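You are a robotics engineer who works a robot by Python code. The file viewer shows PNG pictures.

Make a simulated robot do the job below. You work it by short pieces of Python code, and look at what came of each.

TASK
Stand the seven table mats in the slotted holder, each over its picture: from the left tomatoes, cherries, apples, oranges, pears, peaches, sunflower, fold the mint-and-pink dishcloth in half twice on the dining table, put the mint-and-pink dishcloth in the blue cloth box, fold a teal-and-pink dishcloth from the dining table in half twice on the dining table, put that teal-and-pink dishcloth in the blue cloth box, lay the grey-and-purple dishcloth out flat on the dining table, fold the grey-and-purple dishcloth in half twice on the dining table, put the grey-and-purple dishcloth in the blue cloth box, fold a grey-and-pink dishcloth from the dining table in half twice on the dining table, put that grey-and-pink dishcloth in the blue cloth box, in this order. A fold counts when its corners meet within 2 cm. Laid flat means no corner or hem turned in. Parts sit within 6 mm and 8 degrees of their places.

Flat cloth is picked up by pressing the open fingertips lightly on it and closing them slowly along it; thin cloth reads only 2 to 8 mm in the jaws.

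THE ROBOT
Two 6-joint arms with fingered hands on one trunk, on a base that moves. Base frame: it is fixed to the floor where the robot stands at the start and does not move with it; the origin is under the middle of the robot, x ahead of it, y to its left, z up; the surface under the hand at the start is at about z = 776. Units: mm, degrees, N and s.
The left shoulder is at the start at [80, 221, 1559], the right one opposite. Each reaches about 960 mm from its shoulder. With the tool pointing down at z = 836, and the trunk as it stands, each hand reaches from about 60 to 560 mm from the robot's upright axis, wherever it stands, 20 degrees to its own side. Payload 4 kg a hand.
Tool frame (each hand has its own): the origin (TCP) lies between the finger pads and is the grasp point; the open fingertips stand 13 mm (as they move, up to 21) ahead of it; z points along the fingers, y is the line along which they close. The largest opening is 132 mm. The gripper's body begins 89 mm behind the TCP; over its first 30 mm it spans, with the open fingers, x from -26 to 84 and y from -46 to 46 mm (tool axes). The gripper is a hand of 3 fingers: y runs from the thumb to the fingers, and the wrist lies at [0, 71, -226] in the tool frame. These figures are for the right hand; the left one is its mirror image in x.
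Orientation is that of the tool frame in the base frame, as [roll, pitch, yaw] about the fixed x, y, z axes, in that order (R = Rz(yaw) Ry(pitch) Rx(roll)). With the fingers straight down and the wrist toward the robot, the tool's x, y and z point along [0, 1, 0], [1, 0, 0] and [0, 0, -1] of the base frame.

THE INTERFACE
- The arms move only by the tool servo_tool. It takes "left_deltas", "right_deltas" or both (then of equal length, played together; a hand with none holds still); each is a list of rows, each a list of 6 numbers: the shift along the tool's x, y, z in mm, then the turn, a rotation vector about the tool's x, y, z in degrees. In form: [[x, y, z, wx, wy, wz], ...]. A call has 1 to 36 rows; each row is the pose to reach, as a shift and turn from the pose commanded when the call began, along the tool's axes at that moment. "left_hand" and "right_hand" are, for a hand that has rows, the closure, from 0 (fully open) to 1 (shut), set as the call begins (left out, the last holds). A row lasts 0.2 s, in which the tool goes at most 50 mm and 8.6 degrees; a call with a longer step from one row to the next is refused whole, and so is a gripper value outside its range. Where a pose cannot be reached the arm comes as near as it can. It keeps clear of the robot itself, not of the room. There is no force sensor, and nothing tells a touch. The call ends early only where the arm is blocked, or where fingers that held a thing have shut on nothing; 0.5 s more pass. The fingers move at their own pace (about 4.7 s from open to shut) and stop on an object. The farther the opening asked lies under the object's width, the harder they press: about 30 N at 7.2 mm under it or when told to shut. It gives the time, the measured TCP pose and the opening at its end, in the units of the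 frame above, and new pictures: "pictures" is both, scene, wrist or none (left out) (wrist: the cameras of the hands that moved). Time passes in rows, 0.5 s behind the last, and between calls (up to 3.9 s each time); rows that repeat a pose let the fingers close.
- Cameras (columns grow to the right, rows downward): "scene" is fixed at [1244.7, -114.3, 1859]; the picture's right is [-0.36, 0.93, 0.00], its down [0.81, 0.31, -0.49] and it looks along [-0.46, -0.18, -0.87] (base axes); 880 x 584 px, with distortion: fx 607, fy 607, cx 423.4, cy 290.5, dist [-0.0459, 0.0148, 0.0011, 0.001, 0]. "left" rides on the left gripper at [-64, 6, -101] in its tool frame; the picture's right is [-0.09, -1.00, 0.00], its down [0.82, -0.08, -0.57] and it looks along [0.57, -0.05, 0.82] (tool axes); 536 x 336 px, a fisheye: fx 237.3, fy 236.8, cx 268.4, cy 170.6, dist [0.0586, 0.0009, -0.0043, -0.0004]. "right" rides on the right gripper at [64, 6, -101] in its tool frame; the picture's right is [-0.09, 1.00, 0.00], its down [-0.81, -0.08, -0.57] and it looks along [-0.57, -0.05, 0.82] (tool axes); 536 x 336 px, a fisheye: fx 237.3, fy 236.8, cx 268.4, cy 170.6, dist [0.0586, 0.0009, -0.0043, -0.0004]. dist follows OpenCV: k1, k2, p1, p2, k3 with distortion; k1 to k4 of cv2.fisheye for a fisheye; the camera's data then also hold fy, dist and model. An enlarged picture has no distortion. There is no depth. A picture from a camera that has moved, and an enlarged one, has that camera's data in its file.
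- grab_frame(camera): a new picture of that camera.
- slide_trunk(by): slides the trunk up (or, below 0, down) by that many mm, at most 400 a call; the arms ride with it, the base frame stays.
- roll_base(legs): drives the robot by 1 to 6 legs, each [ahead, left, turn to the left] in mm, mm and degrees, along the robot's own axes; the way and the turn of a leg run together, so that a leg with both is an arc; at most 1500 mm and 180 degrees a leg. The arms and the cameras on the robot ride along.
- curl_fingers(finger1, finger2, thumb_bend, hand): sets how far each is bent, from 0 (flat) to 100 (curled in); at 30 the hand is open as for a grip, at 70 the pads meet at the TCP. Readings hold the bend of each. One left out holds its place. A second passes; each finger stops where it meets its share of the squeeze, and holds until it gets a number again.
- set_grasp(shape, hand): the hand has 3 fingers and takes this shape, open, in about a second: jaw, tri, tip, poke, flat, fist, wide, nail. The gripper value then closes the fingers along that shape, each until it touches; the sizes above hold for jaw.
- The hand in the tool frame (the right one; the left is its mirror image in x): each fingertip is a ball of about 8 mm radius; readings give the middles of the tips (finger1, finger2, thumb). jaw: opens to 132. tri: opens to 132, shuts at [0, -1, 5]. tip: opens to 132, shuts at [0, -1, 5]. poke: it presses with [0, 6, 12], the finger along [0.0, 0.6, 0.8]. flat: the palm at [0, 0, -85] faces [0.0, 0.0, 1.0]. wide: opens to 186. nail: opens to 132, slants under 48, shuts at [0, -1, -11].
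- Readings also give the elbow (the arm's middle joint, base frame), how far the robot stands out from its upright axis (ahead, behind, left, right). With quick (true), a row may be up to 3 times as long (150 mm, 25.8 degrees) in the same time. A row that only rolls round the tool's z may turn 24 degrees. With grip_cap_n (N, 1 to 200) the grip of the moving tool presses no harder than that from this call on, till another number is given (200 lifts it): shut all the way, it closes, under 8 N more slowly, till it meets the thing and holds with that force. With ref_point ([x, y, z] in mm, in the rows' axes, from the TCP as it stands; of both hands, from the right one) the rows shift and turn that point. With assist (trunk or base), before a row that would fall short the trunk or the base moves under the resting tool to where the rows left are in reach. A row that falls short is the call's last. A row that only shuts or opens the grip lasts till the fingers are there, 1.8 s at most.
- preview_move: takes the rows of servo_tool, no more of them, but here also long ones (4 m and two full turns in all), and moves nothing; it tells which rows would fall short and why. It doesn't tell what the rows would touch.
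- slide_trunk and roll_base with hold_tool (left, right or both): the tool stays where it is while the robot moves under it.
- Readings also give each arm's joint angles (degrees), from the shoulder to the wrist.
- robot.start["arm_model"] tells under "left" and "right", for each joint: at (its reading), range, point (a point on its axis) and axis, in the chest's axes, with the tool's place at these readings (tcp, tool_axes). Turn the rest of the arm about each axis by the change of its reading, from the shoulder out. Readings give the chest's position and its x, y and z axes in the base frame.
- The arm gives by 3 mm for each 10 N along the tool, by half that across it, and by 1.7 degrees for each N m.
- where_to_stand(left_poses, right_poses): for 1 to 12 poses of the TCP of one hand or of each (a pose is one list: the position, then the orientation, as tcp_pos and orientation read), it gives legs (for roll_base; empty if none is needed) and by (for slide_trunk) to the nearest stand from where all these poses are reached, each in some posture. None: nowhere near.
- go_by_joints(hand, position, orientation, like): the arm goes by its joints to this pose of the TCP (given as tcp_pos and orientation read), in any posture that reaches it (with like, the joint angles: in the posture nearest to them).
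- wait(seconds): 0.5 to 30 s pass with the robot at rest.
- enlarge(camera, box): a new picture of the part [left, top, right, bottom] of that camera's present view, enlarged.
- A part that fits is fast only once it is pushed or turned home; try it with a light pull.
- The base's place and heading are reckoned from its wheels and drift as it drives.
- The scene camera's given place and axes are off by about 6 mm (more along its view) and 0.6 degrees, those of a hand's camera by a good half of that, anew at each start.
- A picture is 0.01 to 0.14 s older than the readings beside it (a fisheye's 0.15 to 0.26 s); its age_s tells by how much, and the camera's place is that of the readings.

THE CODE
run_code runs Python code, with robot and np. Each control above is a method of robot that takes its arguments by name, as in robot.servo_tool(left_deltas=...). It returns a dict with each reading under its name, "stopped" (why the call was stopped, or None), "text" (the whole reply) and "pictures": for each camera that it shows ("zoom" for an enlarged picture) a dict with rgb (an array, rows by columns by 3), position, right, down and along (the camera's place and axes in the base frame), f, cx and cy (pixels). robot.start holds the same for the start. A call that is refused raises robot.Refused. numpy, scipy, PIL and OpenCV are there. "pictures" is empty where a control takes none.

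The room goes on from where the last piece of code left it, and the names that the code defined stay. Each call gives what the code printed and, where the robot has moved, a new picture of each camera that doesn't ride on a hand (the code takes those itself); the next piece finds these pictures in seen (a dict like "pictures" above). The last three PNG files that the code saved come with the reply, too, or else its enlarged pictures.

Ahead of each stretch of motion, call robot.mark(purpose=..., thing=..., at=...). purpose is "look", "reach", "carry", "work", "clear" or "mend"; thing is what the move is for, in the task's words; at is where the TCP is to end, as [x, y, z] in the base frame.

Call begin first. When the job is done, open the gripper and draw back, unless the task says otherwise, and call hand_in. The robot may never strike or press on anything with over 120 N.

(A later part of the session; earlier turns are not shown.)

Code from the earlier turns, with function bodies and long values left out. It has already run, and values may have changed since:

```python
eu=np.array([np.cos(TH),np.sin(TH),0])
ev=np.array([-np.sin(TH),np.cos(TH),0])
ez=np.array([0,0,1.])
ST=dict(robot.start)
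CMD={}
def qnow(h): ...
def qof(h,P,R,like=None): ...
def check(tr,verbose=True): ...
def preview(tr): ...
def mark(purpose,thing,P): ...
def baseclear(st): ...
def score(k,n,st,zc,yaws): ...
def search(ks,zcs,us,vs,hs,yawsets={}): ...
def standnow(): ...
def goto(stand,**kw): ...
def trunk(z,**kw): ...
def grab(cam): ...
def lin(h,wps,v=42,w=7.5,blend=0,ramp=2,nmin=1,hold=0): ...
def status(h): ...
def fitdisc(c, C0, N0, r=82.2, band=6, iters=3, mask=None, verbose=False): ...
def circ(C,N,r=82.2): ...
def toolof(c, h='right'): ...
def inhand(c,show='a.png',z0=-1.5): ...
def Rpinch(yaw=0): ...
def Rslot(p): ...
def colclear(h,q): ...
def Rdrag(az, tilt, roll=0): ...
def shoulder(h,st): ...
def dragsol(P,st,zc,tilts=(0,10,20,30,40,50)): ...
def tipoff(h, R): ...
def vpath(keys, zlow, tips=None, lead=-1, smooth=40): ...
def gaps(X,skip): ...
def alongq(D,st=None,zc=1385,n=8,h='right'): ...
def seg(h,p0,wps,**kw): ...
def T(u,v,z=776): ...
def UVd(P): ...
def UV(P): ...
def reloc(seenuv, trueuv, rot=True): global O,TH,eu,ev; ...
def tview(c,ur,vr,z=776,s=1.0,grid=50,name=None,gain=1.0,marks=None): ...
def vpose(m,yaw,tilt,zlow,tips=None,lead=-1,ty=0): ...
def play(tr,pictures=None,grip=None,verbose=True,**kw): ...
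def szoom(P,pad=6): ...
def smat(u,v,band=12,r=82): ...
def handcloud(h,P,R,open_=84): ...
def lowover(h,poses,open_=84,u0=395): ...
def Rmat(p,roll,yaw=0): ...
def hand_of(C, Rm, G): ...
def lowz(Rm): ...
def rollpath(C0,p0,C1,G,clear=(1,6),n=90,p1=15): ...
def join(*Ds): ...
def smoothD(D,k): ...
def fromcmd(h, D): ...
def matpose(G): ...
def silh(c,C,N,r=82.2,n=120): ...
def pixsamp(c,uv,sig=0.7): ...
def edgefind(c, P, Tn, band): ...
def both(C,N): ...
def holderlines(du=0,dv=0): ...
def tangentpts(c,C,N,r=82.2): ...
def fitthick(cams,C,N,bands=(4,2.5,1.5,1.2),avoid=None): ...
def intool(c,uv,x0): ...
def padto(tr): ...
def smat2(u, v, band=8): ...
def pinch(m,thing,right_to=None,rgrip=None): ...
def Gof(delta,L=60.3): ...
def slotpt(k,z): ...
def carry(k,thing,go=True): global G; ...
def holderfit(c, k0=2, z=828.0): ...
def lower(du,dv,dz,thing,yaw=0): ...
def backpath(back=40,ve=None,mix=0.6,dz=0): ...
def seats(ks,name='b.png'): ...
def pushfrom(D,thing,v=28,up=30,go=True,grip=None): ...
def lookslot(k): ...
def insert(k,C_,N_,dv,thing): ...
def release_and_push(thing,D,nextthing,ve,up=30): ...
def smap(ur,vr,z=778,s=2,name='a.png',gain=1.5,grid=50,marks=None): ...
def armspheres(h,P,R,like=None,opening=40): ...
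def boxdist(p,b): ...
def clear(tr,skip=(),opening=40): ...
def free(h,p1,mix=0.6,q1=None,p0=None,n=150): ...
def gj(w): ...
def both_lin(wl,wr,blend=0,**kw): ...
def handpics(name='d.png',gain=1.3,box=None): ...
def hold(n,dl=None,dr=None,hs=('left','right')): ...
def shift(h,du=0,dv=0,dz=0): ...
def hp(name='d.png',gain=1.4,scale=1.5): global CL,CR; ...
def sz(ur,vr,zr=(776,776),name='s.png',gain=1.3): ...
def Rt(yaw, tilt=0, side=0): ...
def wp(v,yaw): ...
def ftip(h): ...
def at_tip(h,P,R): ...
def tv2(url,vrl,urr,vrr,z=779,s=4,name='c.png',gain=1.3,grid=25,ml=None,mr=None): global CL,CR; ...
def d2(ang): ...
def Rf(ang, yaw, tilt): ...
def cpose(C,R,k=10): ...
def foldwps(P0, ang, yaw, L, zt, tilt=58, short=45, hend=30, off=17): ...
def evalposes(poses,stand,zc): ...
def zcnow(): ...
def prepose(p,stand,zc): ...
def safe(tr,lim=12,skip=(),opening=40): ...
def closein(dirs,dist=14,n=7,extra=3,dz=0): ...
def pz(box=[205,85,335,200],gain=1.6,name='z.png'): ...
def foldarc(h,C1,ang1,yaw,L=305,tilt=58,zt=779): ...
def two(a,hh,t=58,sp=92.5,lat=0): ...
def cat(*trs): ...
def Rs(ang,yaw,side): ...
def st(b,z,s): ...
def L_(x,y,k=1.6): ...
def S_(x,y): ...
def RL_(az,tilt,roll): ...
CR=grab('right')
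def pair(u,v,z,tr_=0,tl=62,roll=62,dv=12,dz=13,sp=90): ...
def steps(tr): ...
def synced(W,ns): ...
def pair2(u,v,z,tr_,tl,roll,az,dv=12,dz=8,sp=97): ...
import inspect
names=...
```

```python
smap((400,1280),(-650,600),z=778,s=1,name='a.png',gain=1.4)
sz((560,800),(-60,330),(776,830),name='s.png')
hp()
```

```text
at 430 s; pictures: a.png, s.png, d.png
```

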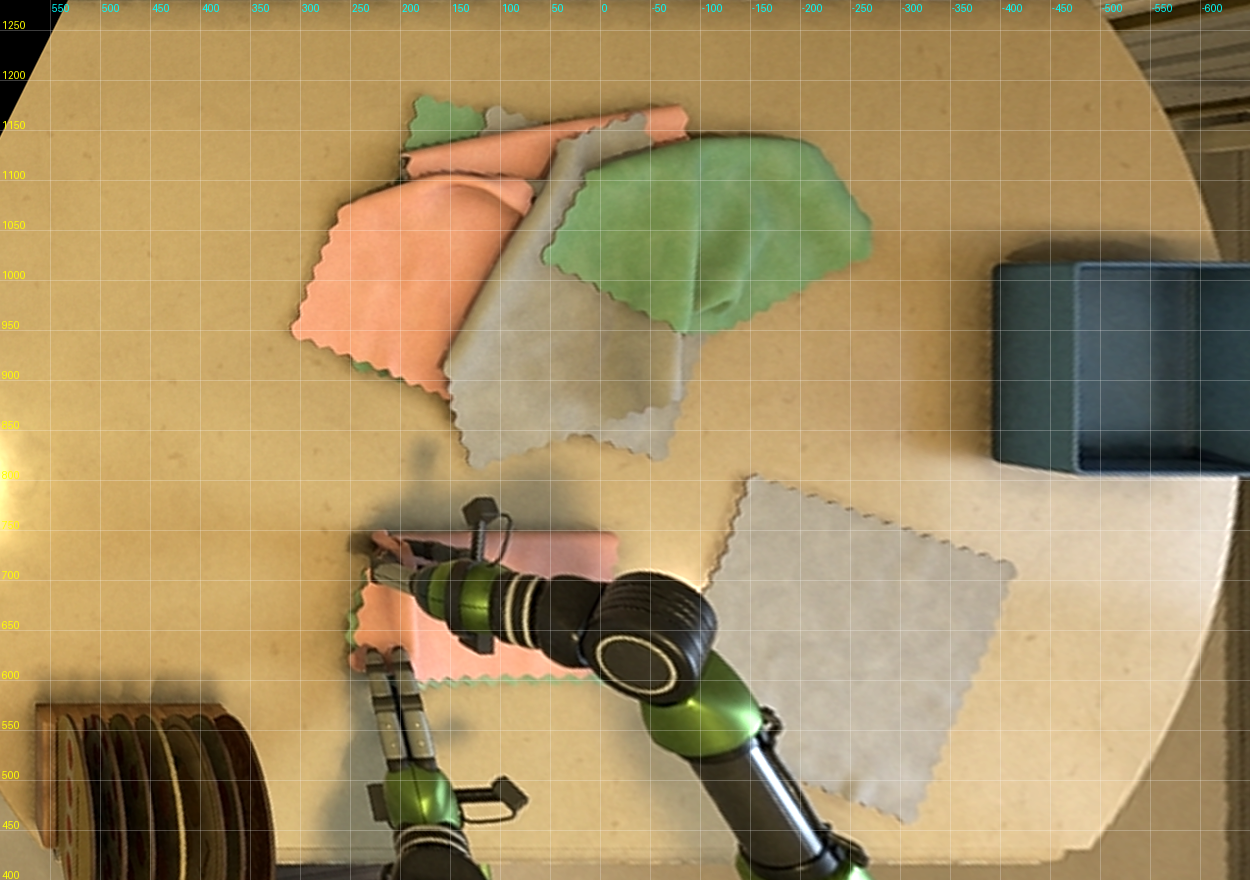

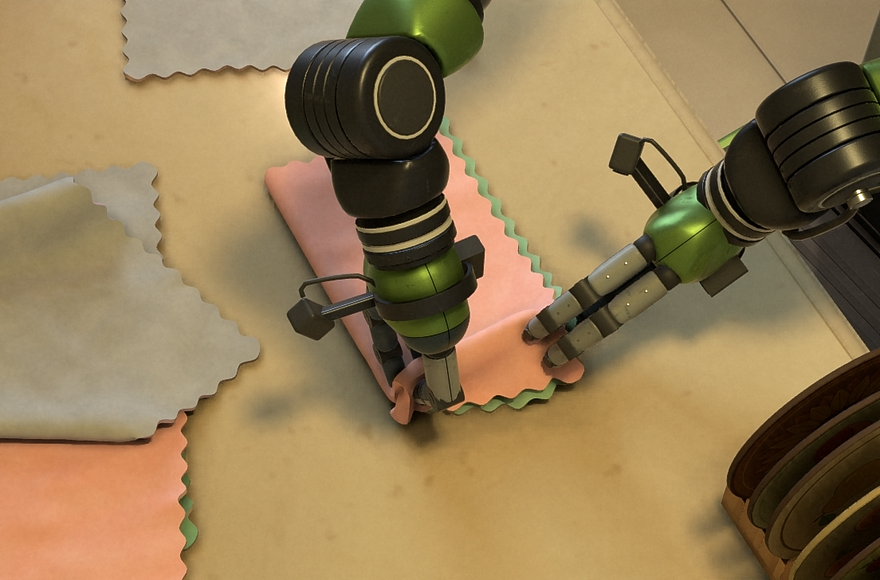

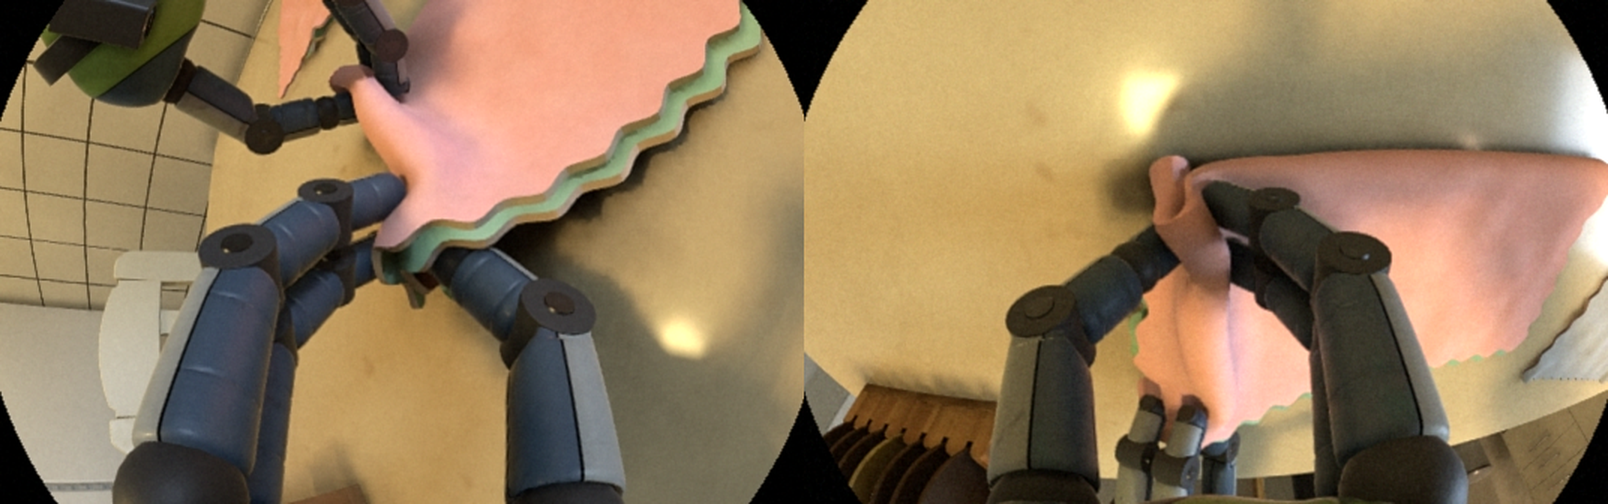

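```python
PL,RLq=CMD['left']; PR,RRq=CMD['right']
print(UV(PL),UV(PR))
W={'left':[(PL,RLq),(PL+4*ev-3*ez,RLq),(PL+18*ev-10*ez,RLq)],
   'right':[(PR+2*ez,RRq),(PR+35*ez-5*ev,RRq),(T(728,150,880),RRq)]}
tr=synced(W,[6,3,4])
print(safe(tr,opening={'left':5,'right':50})); check(tr)
mark('clear','mint-and-pink dishcloth',T(728,150,880))
play(tr,grip={'right':gj(50)})
```

```text
[631. 232. 818.] [728. 208. 805.]
clear: {'col left': 50, 'mats left': 31, 'table left': 5, 'table right': 50}
False
left 13 rows; q end [ -6.3 -12.2 104.2  18.3 -68.5  12. ] min [ -9.7 -12.3 104.2  16.7 -69.1  12. ] max [ -6.3 -12.2 105.9  18.3 -68.5  16.1] maxstep 1.0 elbow/wrist end [118.7 271.7 995.8 461.7 280.9 970. ] low z [995.8 970. ]
right 13 rows; q end [-17.8  30.1  72.9  35.8 -84.  117.9] min [-22.9  30.1  50.4  35.3 -84.  112. ] max [-17.8  36.   72.9  36.8 -67.6 117.9] maxstep 4.5 elbow/wrist end [ 420.   -69.1 1065.5  728.1   78.8 1105.4] low z [1065.5 1030.3]
left at [631.6 249.2 808.5] err [ 0.6 -0.8  0.5] ang [-0.1  0.3  0.1] w 0.0 t 434.3
right at [728.4 149.9 879.2] err [ 0.4 -0.1 -0.8] ang [-0.   0.2  0.1] w 50.2 t 434.3
at 434 s; pictures: scene
```

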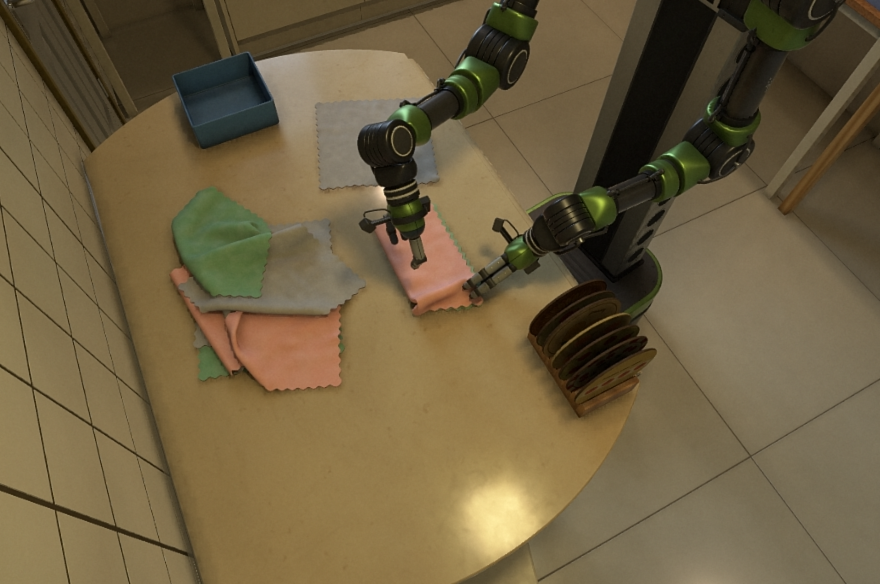

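```python
sz((560,800),(-60,330),(776,830),name='s.png')
hp()
status('left')
```

```text
left tips [[-12.3, 6.0, 6.3], [12.4, 5.5, 6.4], [-0.9, -8.6, 4.6]] low z [807.  797.1 790.8] bend [71.0, 71.0, 70.0]
at 434 s; pictures: s.png, d.png
```

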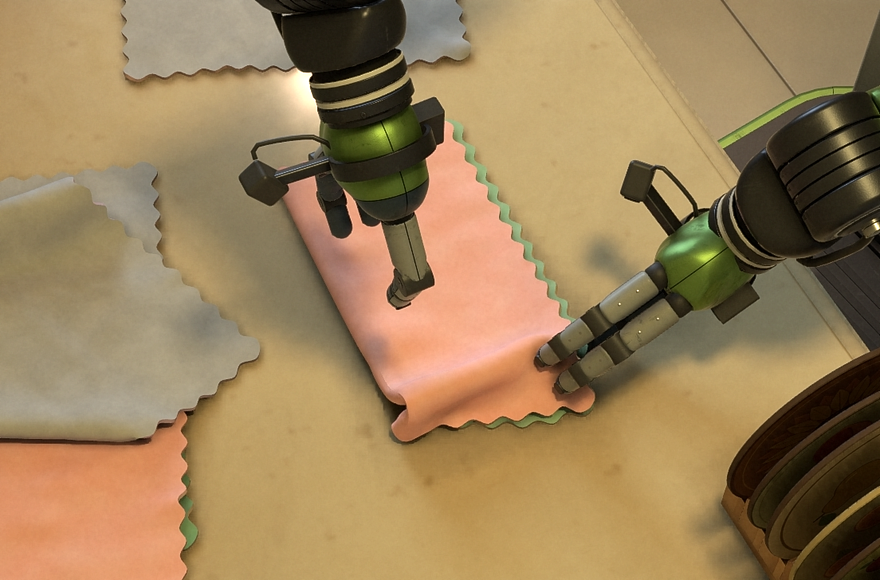

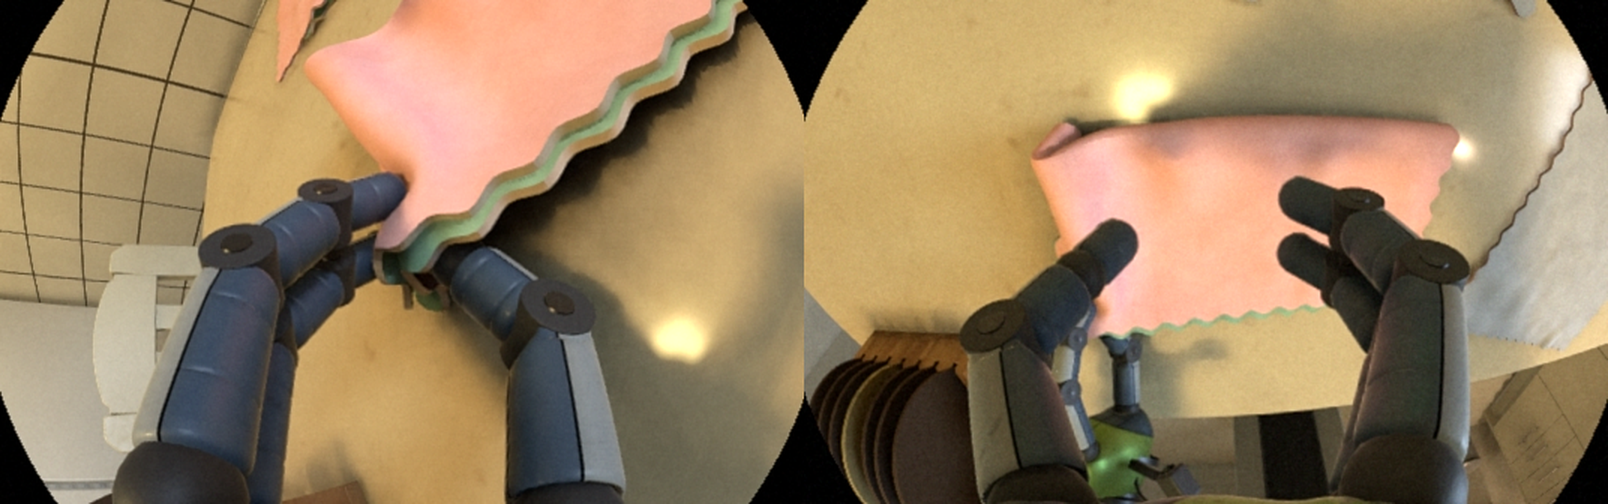

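```python
smap((560,800),(-60,330),z=780,s=3,name='a.png',gain=1.3,grid=25)
sz((690,780),(180,300),(776,820),name='s.png')
tview(CR,(560,800),(-60,330),z=780,s=3,name='b.png',gain=1.3,grid=25);
```

```text
at 434 s; pictures: a.png, s.png, b.png
```

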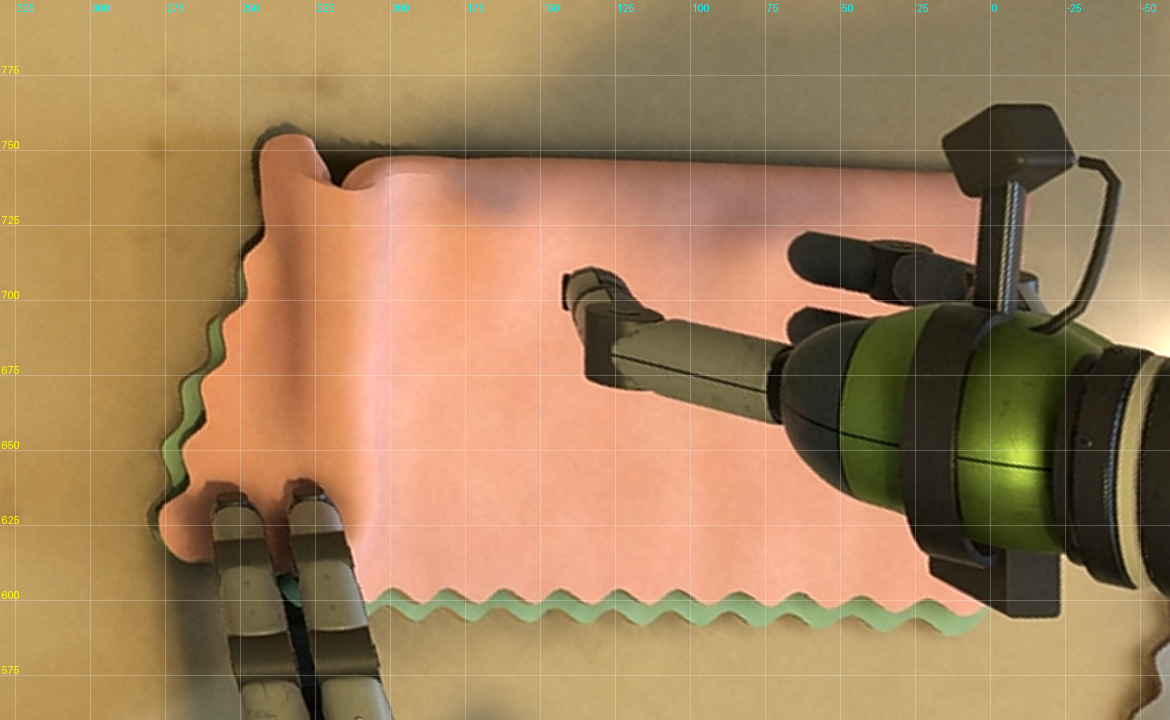

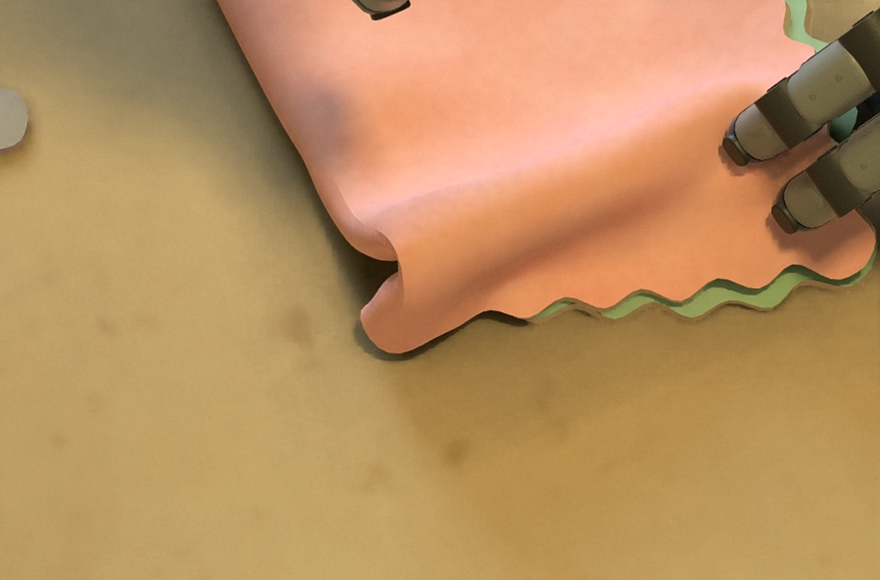

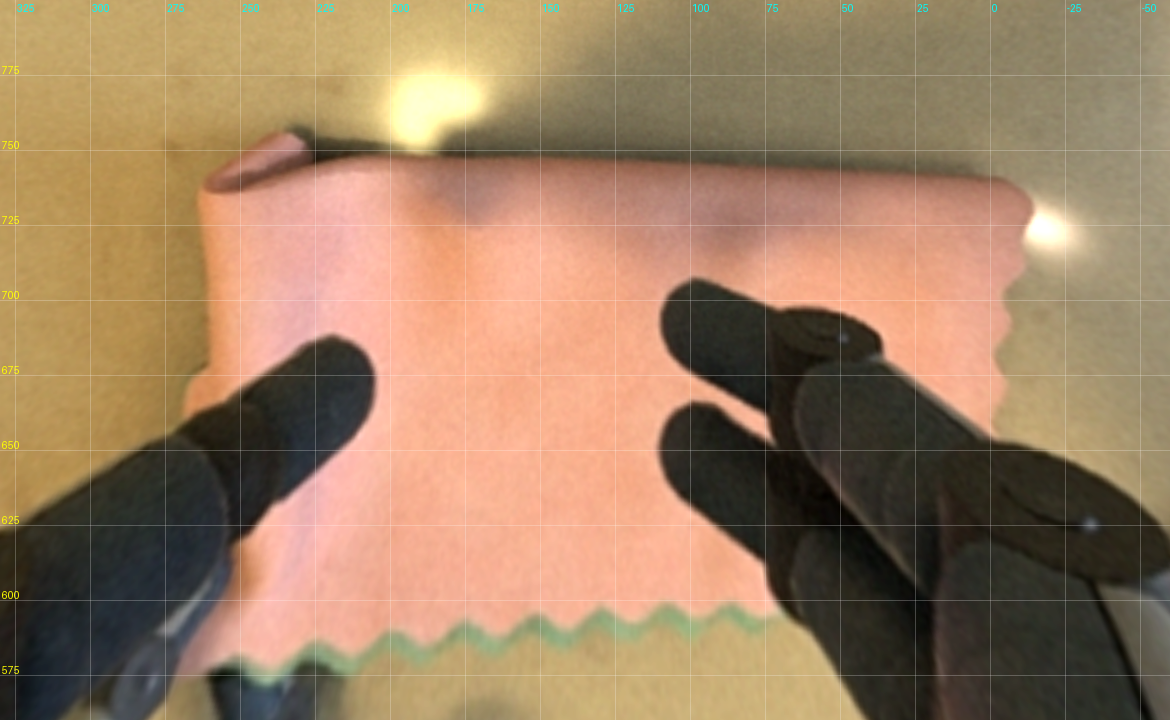

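```python
th=np.array(ST['right_fingertips'])[2]; print(th)
R=Rs(0,-90,-13)
def thp(u,v,zlow,R=R): return (T(u,v,zlow+9)-R@th,R)
W={'right':[thp(726,262,830),thp(726,250,797),thp(726,237,780.5),thp(726,282,780.3),thp(726,286,800),thp(726,262,850)]}
tr=synced(W,[5,2,3,6,2,3])
print(safe(tr,opening=50)); check(tr)
for p in W['right']: print(UV(p[0]), UV(p[0]+np.array(ST['right_fingertips'])@p[1].T).round().tolist())
```

```text
[ -0.2 -34.2   4.2]
unreachable right [726.2 239.  801.1]
clear: {'col left': 50, 'mats left': 31, 'table left': 0, 'table right': 41, 'arms': 44}
False
right row 14 out of reach [726.2 247.4 801.1]
right row 15 out of reach [726.2 251.3 803.6]
right 21 rows; q end [-28.8  43.6  49.4  22.1 -76.8 124.6] min [-30.5  31.4  20.9  22.1 -83.4 117. ] max [-19.4  53.7  70.9  33.9 -59.  124.6] maxstep 9.9 elbow/wrist end [ 450.6    6.  1125.7  726.3  210.9 1106. ] low z [1070.9 1036.3]
[726.2 229.6 850.8] [[738.0, 197.0, 853.0], [715.0, 196.0, 853.0], [726.0, 262.0, 839.0]]
[726.2 217.6 817.8] [[738.0, 185.0, 820.0], [715.0, 184.0, 820.0], [726.0, 250.0, 806.0]]
[726.2 204.6 801.3] [[738.0, 172.0, 804.0], [715.0, 171.0, 803.0], [726.0, 237.0, 790.0]]
[726.2 249.6 801.1] [[738.0, 217.0, 804.0], [715.0, 216.0, 803.0], [726.0, 282.0, 789.0]]
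[726.2 253.6 820.8] [[738.0, 221.0, 823.0], [715.0, 220.0, 823.0], [726.0, 286.0, 809.0]]
[726.2 229.6 870.8] [[738.0, 197.0, 873.0], [715.0, 196.0, 873.0], [726.0, 262.0, 859.0]]
at 434 s; pictures: none, as the robot has not moved
```

```python
for tl,sd in ((8,-12),(12,-12),(16,-12),(12,-10)):
    R=Rt(-90,tl,sd)
    W={'right':[thp(728,262,830,R),thp(728,250,797,R),thp(728,237,780.5,R),thp(728,282,780.3,R),thp(728,284,800,R),thp(728,250,850,R)]}
    tr=synced(W,[5,2,3,6,2,3])
    print(tl,sd,safe(tr,opening=50)); check(tr)
    p=W['right'][3]; print(UV(p[0]), UV(p[0]+np.array(ST['right_fingertips'])@p[1].T).round().tolist())
```

```text
clear: {'col left': 50, 'mats left': 31, 'table left': 0, 'table right': 41, 'arms': 29}
8 -12 False
right 21 rows; q end [-29.4  35.8  62.8  18.1 -75.4 124.2] min [-31.9  30.8  39.8  18.1 -82.9 118.8] max [-19.6  42.4  71.9  33.5 -59.  124.2] maxstep 7.1 elbow/wrist end [ 420.2  -13.4 1089.1  694.   194.5 1102.7] low z [1068.3 1033. ]
[726.6 249.4 800.4] [[739.0, 217.0, 804.0], [715.0, 216.0, 800.0], [728.0, 282.0, 789.0]]
clear: {'col left': 50, 'mats left': 31, 'table left': 0, 'table right': 40, 'arms': 22}
12 -12 False
right 21 rows; q end [-30.4  33.2  66.7  15.5 -73.5 124.2] min [-32.9  30.4  45.8  15.4 -82.6 118.8] max [-19.7  38.8  72.5  33.3 -57.9 124.3] maxstep 6.5 elbow/wrist end [ 407.3  -17.9 1078.1  677.1  194.5 1099.7] low z [1067. 1030.]
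[725.9 249.4 800.3] [[737.0, 217.0, 805.0], [714.0, 216.0, 799.0], [728.0, 282.0, 789.0]]
clear: {'col left': 50, 'mats left': 31, 'table left': 0, 'table right': 40, 'arms': 14}
16 -12 False
right 21 rows; q end [-31.4  30.8  70.1  12.9 -71.2 124.3] min [-34.   29.4  50.3  12.5 -82.4 118.7] max [-19.8  35.8  73.   33.1 -56.2 124.6] maxstep 6.8 elbow/wrist end [ 394.9  -22.6 1068.3  660.4  194.5 1095.6] low z [1063.  1025.8]
[725.1 249.4 800.1] [[736.0, 217.0, 806.0], [714.0, 216.0, 798.0], [728.0, 282.0, 789.0]]
clear: {'col left': 50, 'mats left': 31, 'table left': 0, 'table right': 41, 'arms': 22}
12 -10 False
right 21 rows; q end [-29.7  32.3  67.9  17.6 -72.9 123.1] min [-32.3  30.4  47.7  17.4 -82.6 118.4] max [-19.6  37.5  72.6  33.6 -57.7 123.1] maxstep 6.3 elbow/wrist end [ 405.3  -23.1 1074.3  677.5  185.9 1097.8] low z [1066.7 1028. ]
[726.1 249.  799.2] [[738.0, 216.0, 803.0], [715.0, 216.0, 797.0], [728.0, 282.0, 789.0]]
at 434 s; pictures: none, as the robot has not moved
```

```python
R=Rt(-90,8,-12)
W={'right':[thp(728,262,830,R),thp(728,250,797,R),thp(728,237,780.5,R),thp(728,282,780.3,R),thp(728,283,800,R),thp(728,240,850,R)]}
tr=synced(W,[5,2,3,6,2,3])
mark('mend','mint-and-pink dishcloth',W['right'][3][0])
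play(tr)
```

```text
right at [726.8 207.1 869.5] err [ 0.1 -0.4 -0.6] ang [ 0.1 -0.1 -0.2] w 50.2 t 438.9
at 439 s; pictures: scene
```

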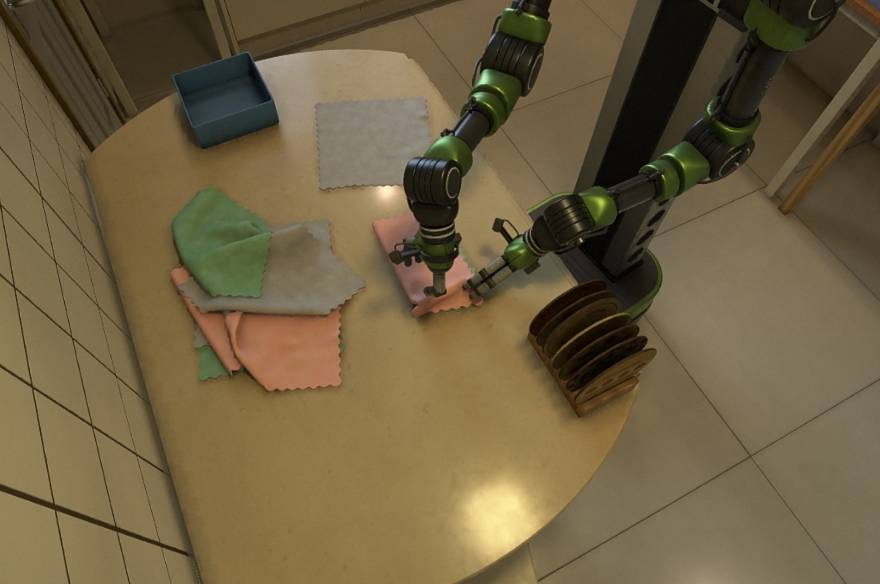

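```python
smap((560,800),(-60,330),z=780,s=3,name='a.png',gain=1.3,grid=25)
hp()
tview(CR,(560,800),(-60,330),z=780,s=3,name='b.png',gain=1.3,grid=25);
```

```text
at 439 s; pictures: a.png, d.png, b.png
```

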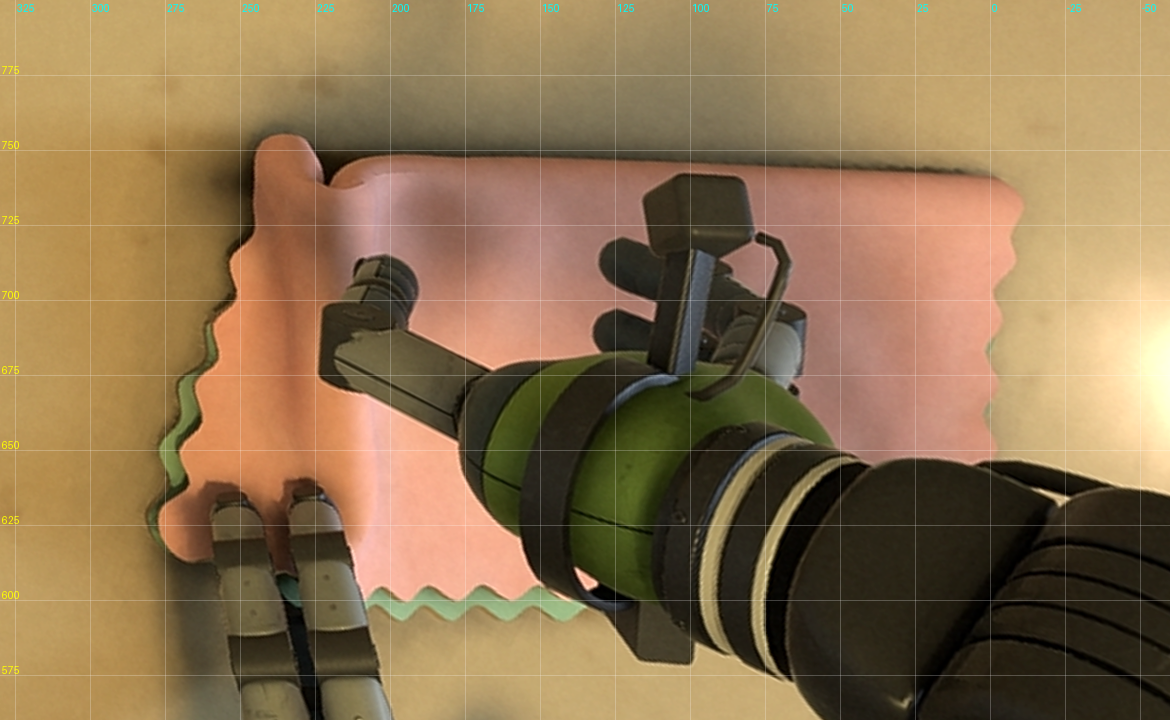

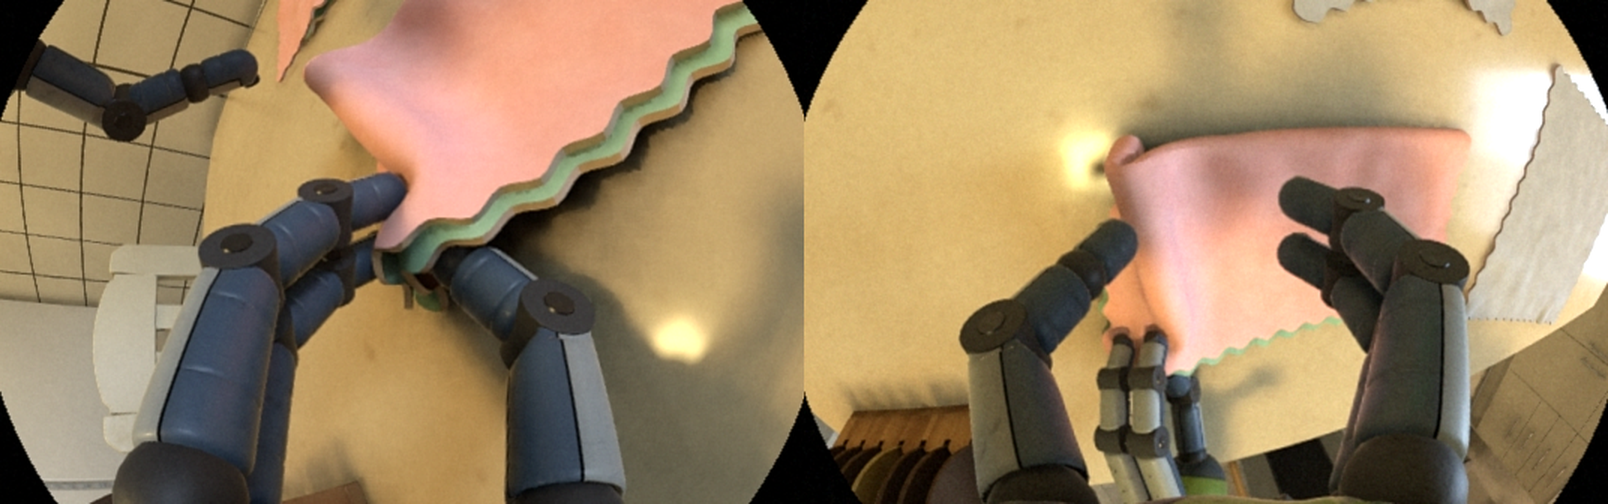

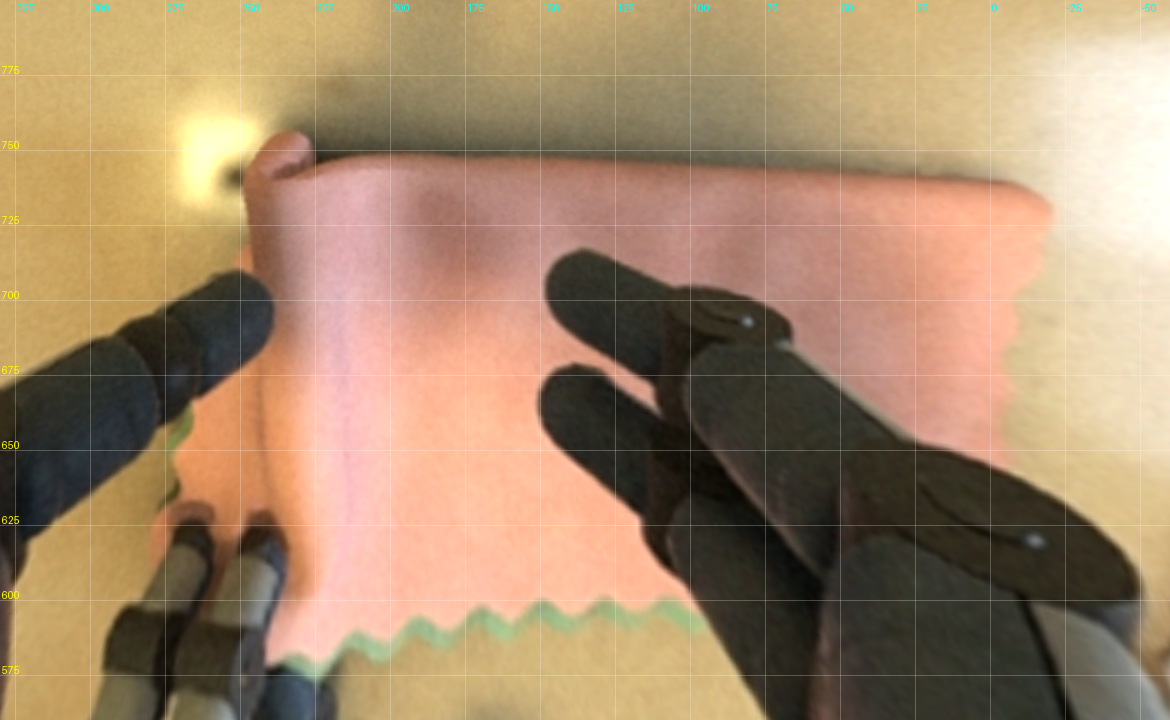

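```python
R=Rt(-90,8,-12)
W={'right':[thp(716,264,815,R),thp(716,258,791,R),thp(716,238,785,R),thp(716,231,779,R)]}
tr=synced(W,[3,2,2,2]); tr['right']+=[tr['right'][-1]]
print(safe(tr,opening={'left':5,'right':50}))
mark('mend','mint-and-pink dishcloth',W['right'][3][0])
play(tr); status('right')
hp()
sz((690,780),(180,300),(776,820),name='s.png')
```

```text
clear: {'col left': 50, 'mats left': 31, 'table left': 5, 'table right': 39, 'arms': 42}
False
right at [715.  199.3 799.9] err [0.4 0.9 0.8] ang [ 0.2 -0.1 -0.2] w 50.4 t 441.0
right tips [[12.3, 32.6, 4.8], [-11.5, 32.7, 5.6], [-0.2, -34.2, 4.2]] low z [795.5 791.5 779.9] bend [55.0, 55.0, 55.0]
at 441 s; pictures: scene, d.png, s.png
```

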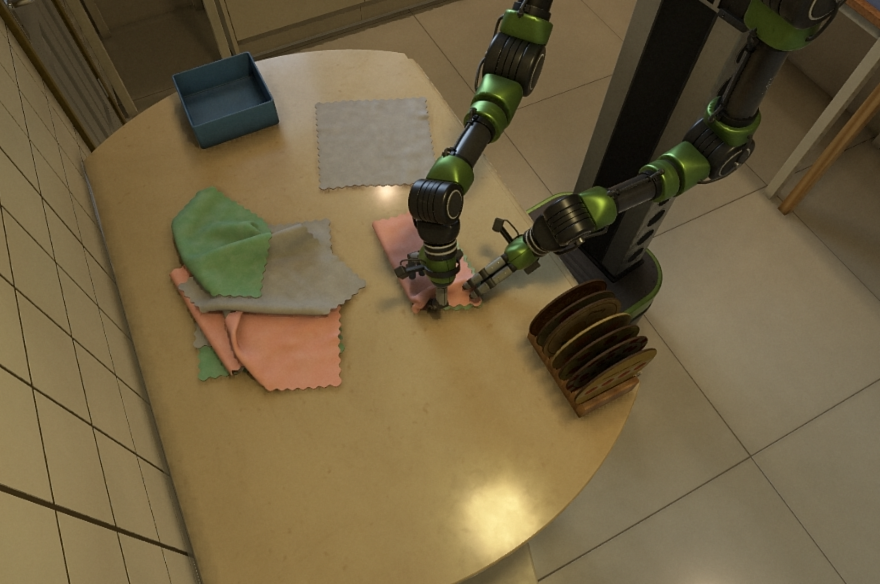

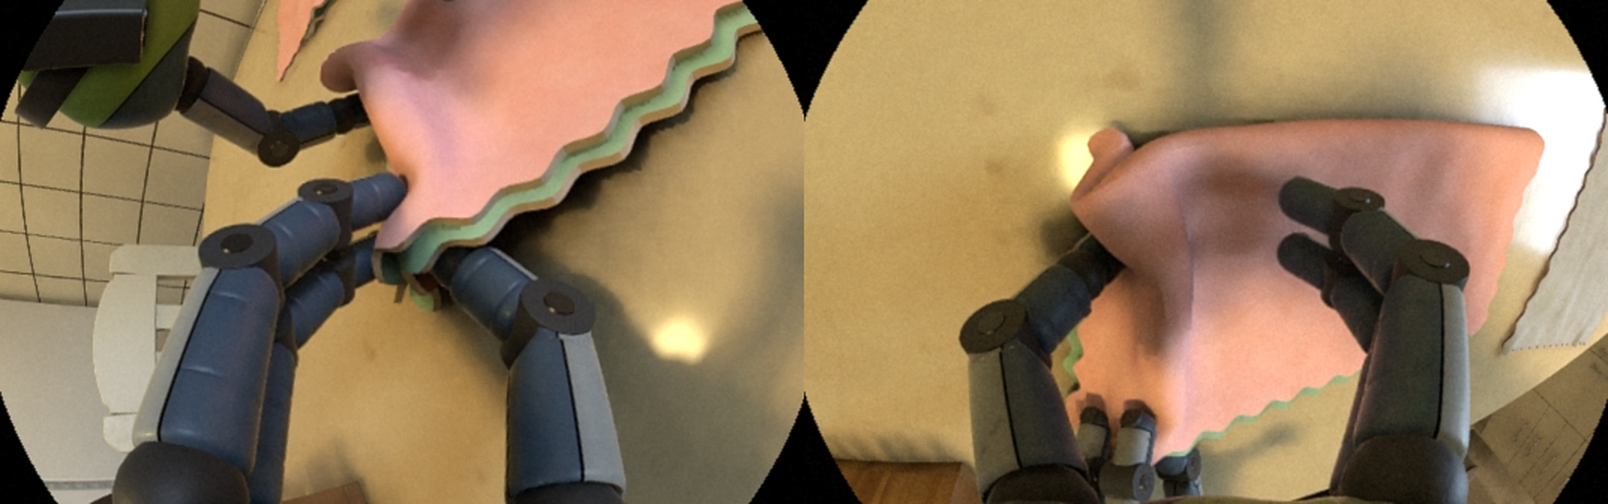

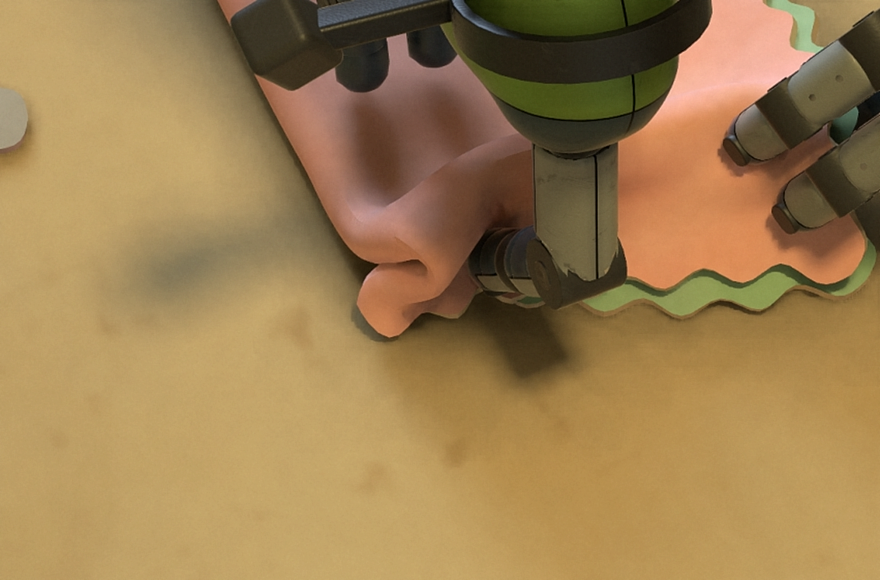

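```python
tr=lin('right',[shift('right',du=3,dv=52,dz=-0.3)],v=8)
print(len(tr['right']),safe(tr,opening={'left':5,'right':50}))
mark('mend','mint-and-pink dishcloth',tr['right'][-1][0])
play(tr); status('right')
hp()
sz((590,780),(150,320),(776,820),name='s.png')
```

```text
clear: {'col left': 50, 'mats left': 31, 'table left': 5, 'table right': 39, 'arms': 32}
9 False
right at [718.1 251.2 799.6] err [0.4 0.8 0.8] ang [ 0.1 -0.2 -0.1] w 50.2 t 443.4
right tips [[12.3, 32.6, 4.8], [-11.5, 32.7, 5.6], [-0.2, -34.2, 4.2]] low z [795.3 791.3 779.5] bend [55.0, 55.0, 55.0]
at 443 s; pictures: scene, d.png, s.png
```

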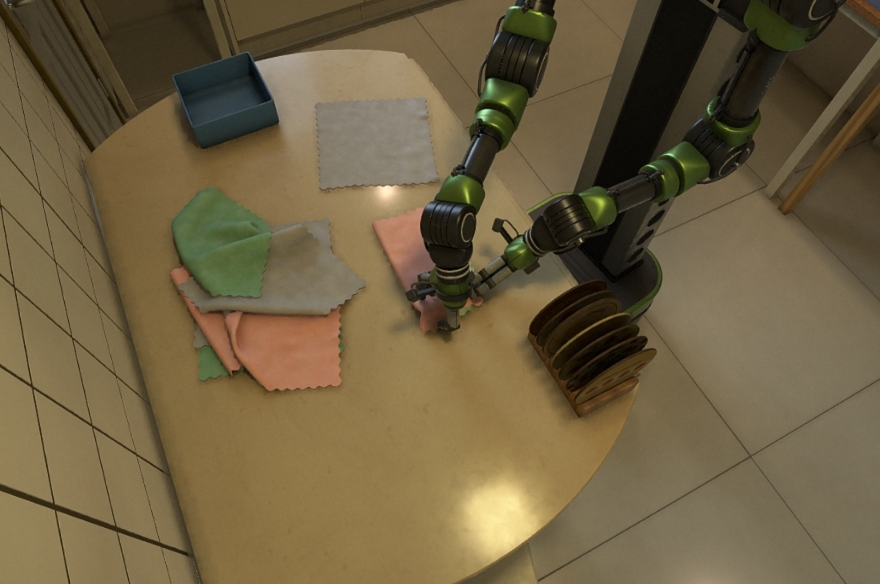

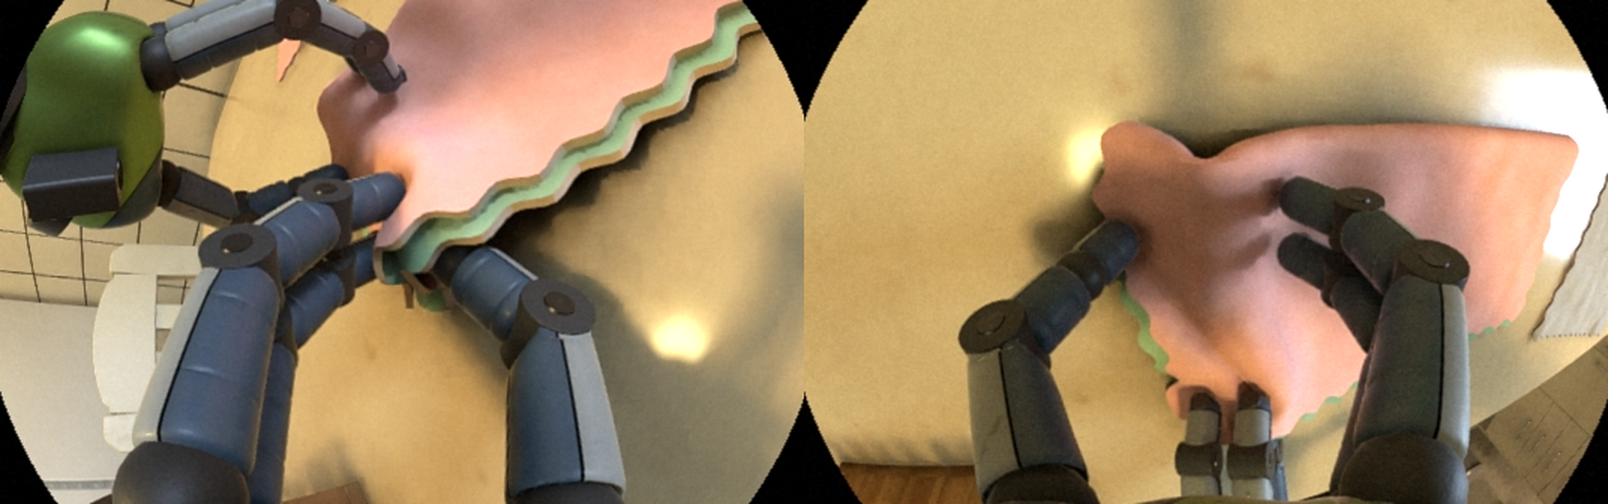

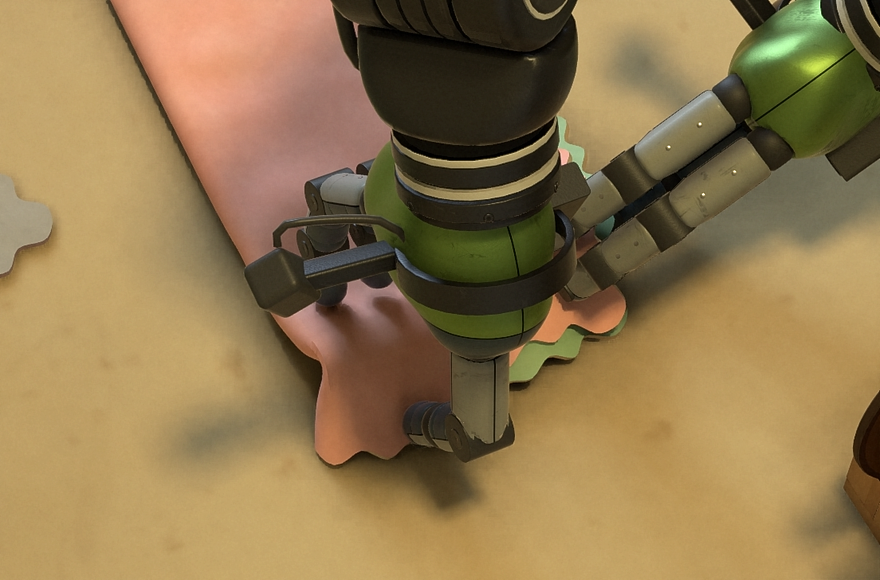

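```python
PL,RLq=CMD['left']; PR,RRq=CMD['right']
RLn=Rt(90,10,-2); RRn=Rt(-90,0,0)
print(np.round(UVd(np.array([[12,38,5],[-12,38,5],[0,-39,4]])@RLn.T),1))
W={'left':[(PL-3*eu,RLq),(PL-50*eu+1*ez,RLq),(T(585,215,860),RL_(0,42,40)),(T(617,137,865),RLn)],
   'right':[(PR+8*ev,RRq),(PR+8*ev,RRq),(T(724,215,850),Rt(-90,4,-6)),(T(726,137,865),RRn)]}
tr=synced(W,[4,4,5,7])
print(len(tr['left']),safe(tr,opening={'left':22,'right':55})); check(tr); preview(tr)
W2={'left':W['left']+[(T(617,137,794),RLn)],'right':W['right']+[(T(726,137,793),RRn)]}
tr2=synced(W2,[4,4,5,7,4]); print(safe(tr2,opening={'left':22,'right':55})); preview(tr2)
```

```text
[[-10.7  37.8  -8.3]
 [ 12.9  37.8  -4.1]
 [  0.5 -39.1  -2.6]]
clear: {'col left': 37, 'mats left': 29, 'table left': 5, 'table right': 39, 'arms': -11}
23 False
left 23 rows; q end [-15.7   7.6 102.3  40.4 -92.3 102.1] min [-15.7 -20.  102.3  18.3 -95.5  11.1] max [ -5.7   7.6 117.6  40.4 -67.5 102.1] maxstep 7.8 elbow/wrist end [ 246.9  261.1 1003.8  578.2  215.6 1084.6] low z [993.4 970. ]
right 23 rows; q end [-16.7  28.6  72.8  36.2 -83.4 116. ] min [-32.9  28.6  39.3  19.  -83.4 116. ] max [-16.7  42.2  72.8  36.2 -58.2 121.9] maxstep 5.3 elbow/wrist end [ 414.2  -76.3 1060.   726.1   65.8 1090.4] low z [1060.  1031.3]
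every row is in reach
left fingertips at the last pose, as now bent (base frame): [[557.0, -320.0, 861.0], [539.0, -304.0, 857.0], [539.0, -322.0, 860.0]]
right fingertips at the last pose, as now bent (base frame): [[611.0, -420.0, 859.0], [593.0, -404.0, 858.0], [647.0, -363.0, 860.0]]
clear: {'col left': 37, 'mats left': 29, 'table left': 5, 'table right': 38, 'arms': -11}
False
every row is in reach
left fingertips at the last pose, as now bent (base frame): [[557.0, -320.0, 790.0], [539.0, -304.0, 786.0], [539.0, -322.0, 789.0]]
right fingertips at the last pose, as now bent (base frame): [[611.0, -420.0, 787.0], [593.0, -404.0, 786.0], [647.0, -363.0, 788.0]]
at 443 s; pictures: scene
```

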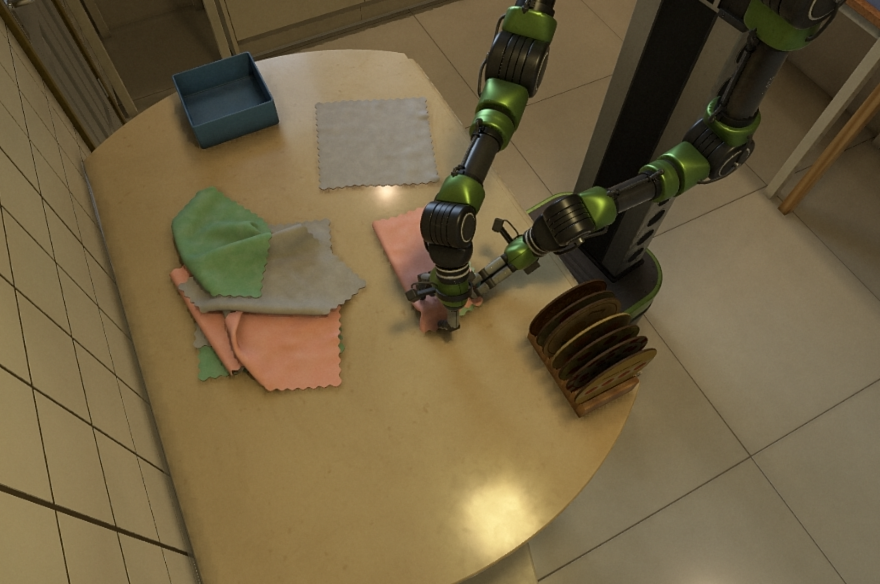

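```python
import types,io,contextlib
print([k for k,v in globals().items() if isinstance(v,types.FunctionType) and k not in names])
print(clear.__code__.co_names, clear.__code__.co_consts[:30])
def qclear(tr,**k):
    with contextlib.redirect_stdout(io.StringIO()): return clear(tr,**k)
for tl in (8,10,12,15,18,22):
    print(tl,[round(qclear({'left':[(T(726-sp,137,794),Rt(90,tl,-2))],'right':[(T(726,137,793),RRn)]},opening=55).get('arms',99)) for sp in (100,105,110,115)])
```

```text
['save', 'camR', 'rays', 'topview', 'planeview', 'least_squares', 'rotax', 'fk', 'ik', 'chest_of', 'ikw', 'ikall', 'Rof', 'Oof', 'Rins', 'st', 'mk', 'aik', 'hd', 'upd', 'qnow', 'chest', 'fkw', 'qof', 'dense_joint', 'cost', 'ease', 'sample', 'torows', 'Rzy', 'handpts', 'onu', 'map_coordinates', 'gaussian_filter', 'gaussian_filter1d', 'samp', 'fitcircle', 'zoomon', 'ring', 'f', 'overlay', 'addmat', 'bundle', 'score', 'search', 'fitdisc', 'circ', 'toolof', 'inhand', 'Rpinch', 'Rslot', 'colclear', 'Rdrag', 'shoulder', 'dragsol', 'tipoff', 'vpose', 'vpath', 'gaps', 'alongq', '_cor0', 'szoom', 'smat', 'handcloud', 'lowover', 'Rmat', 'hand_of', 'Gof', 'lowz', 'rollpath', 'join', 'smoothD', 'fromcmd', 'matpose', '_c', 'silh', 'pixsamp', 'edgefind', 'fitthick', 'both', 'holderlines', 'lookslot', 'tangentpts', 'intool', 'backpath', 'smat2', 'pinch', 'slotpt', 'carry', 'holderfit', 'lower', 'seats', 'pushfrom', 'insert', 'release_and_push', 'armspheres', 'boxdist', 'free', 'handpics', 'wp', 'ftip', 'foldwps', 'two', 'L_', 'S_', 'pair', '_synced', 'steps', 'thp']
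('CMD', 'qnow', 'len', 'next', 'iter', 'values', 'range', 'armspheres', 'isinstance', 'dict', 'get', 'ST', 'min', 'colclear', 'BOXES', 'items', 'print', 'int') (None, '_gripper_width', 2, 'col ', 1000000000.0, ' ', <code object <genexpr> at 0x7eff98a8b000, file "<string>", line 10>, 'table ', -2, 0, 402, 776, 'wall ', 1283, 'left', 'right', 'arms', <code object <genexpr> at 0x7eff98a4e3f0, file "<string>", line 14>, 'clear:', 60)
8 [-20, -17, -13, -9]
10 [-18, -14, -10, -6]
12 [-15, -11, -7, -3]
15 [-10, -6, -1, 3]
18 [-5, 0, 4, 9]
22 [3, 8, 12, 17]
at 443 s; pictures: none, as the robot has not moved
```

```python
PLx,PRx=T(616,137,794),T(726,137,793)
ql=qof('left',PLx,Rt(90,12,-2),qnow('left')); qr=qof('right',PRx,RRn,qnow('right'))
```

```text
(h, P, R, like=None, opening=40)
at 443 s; pictures: none, as the robot has not moved
```

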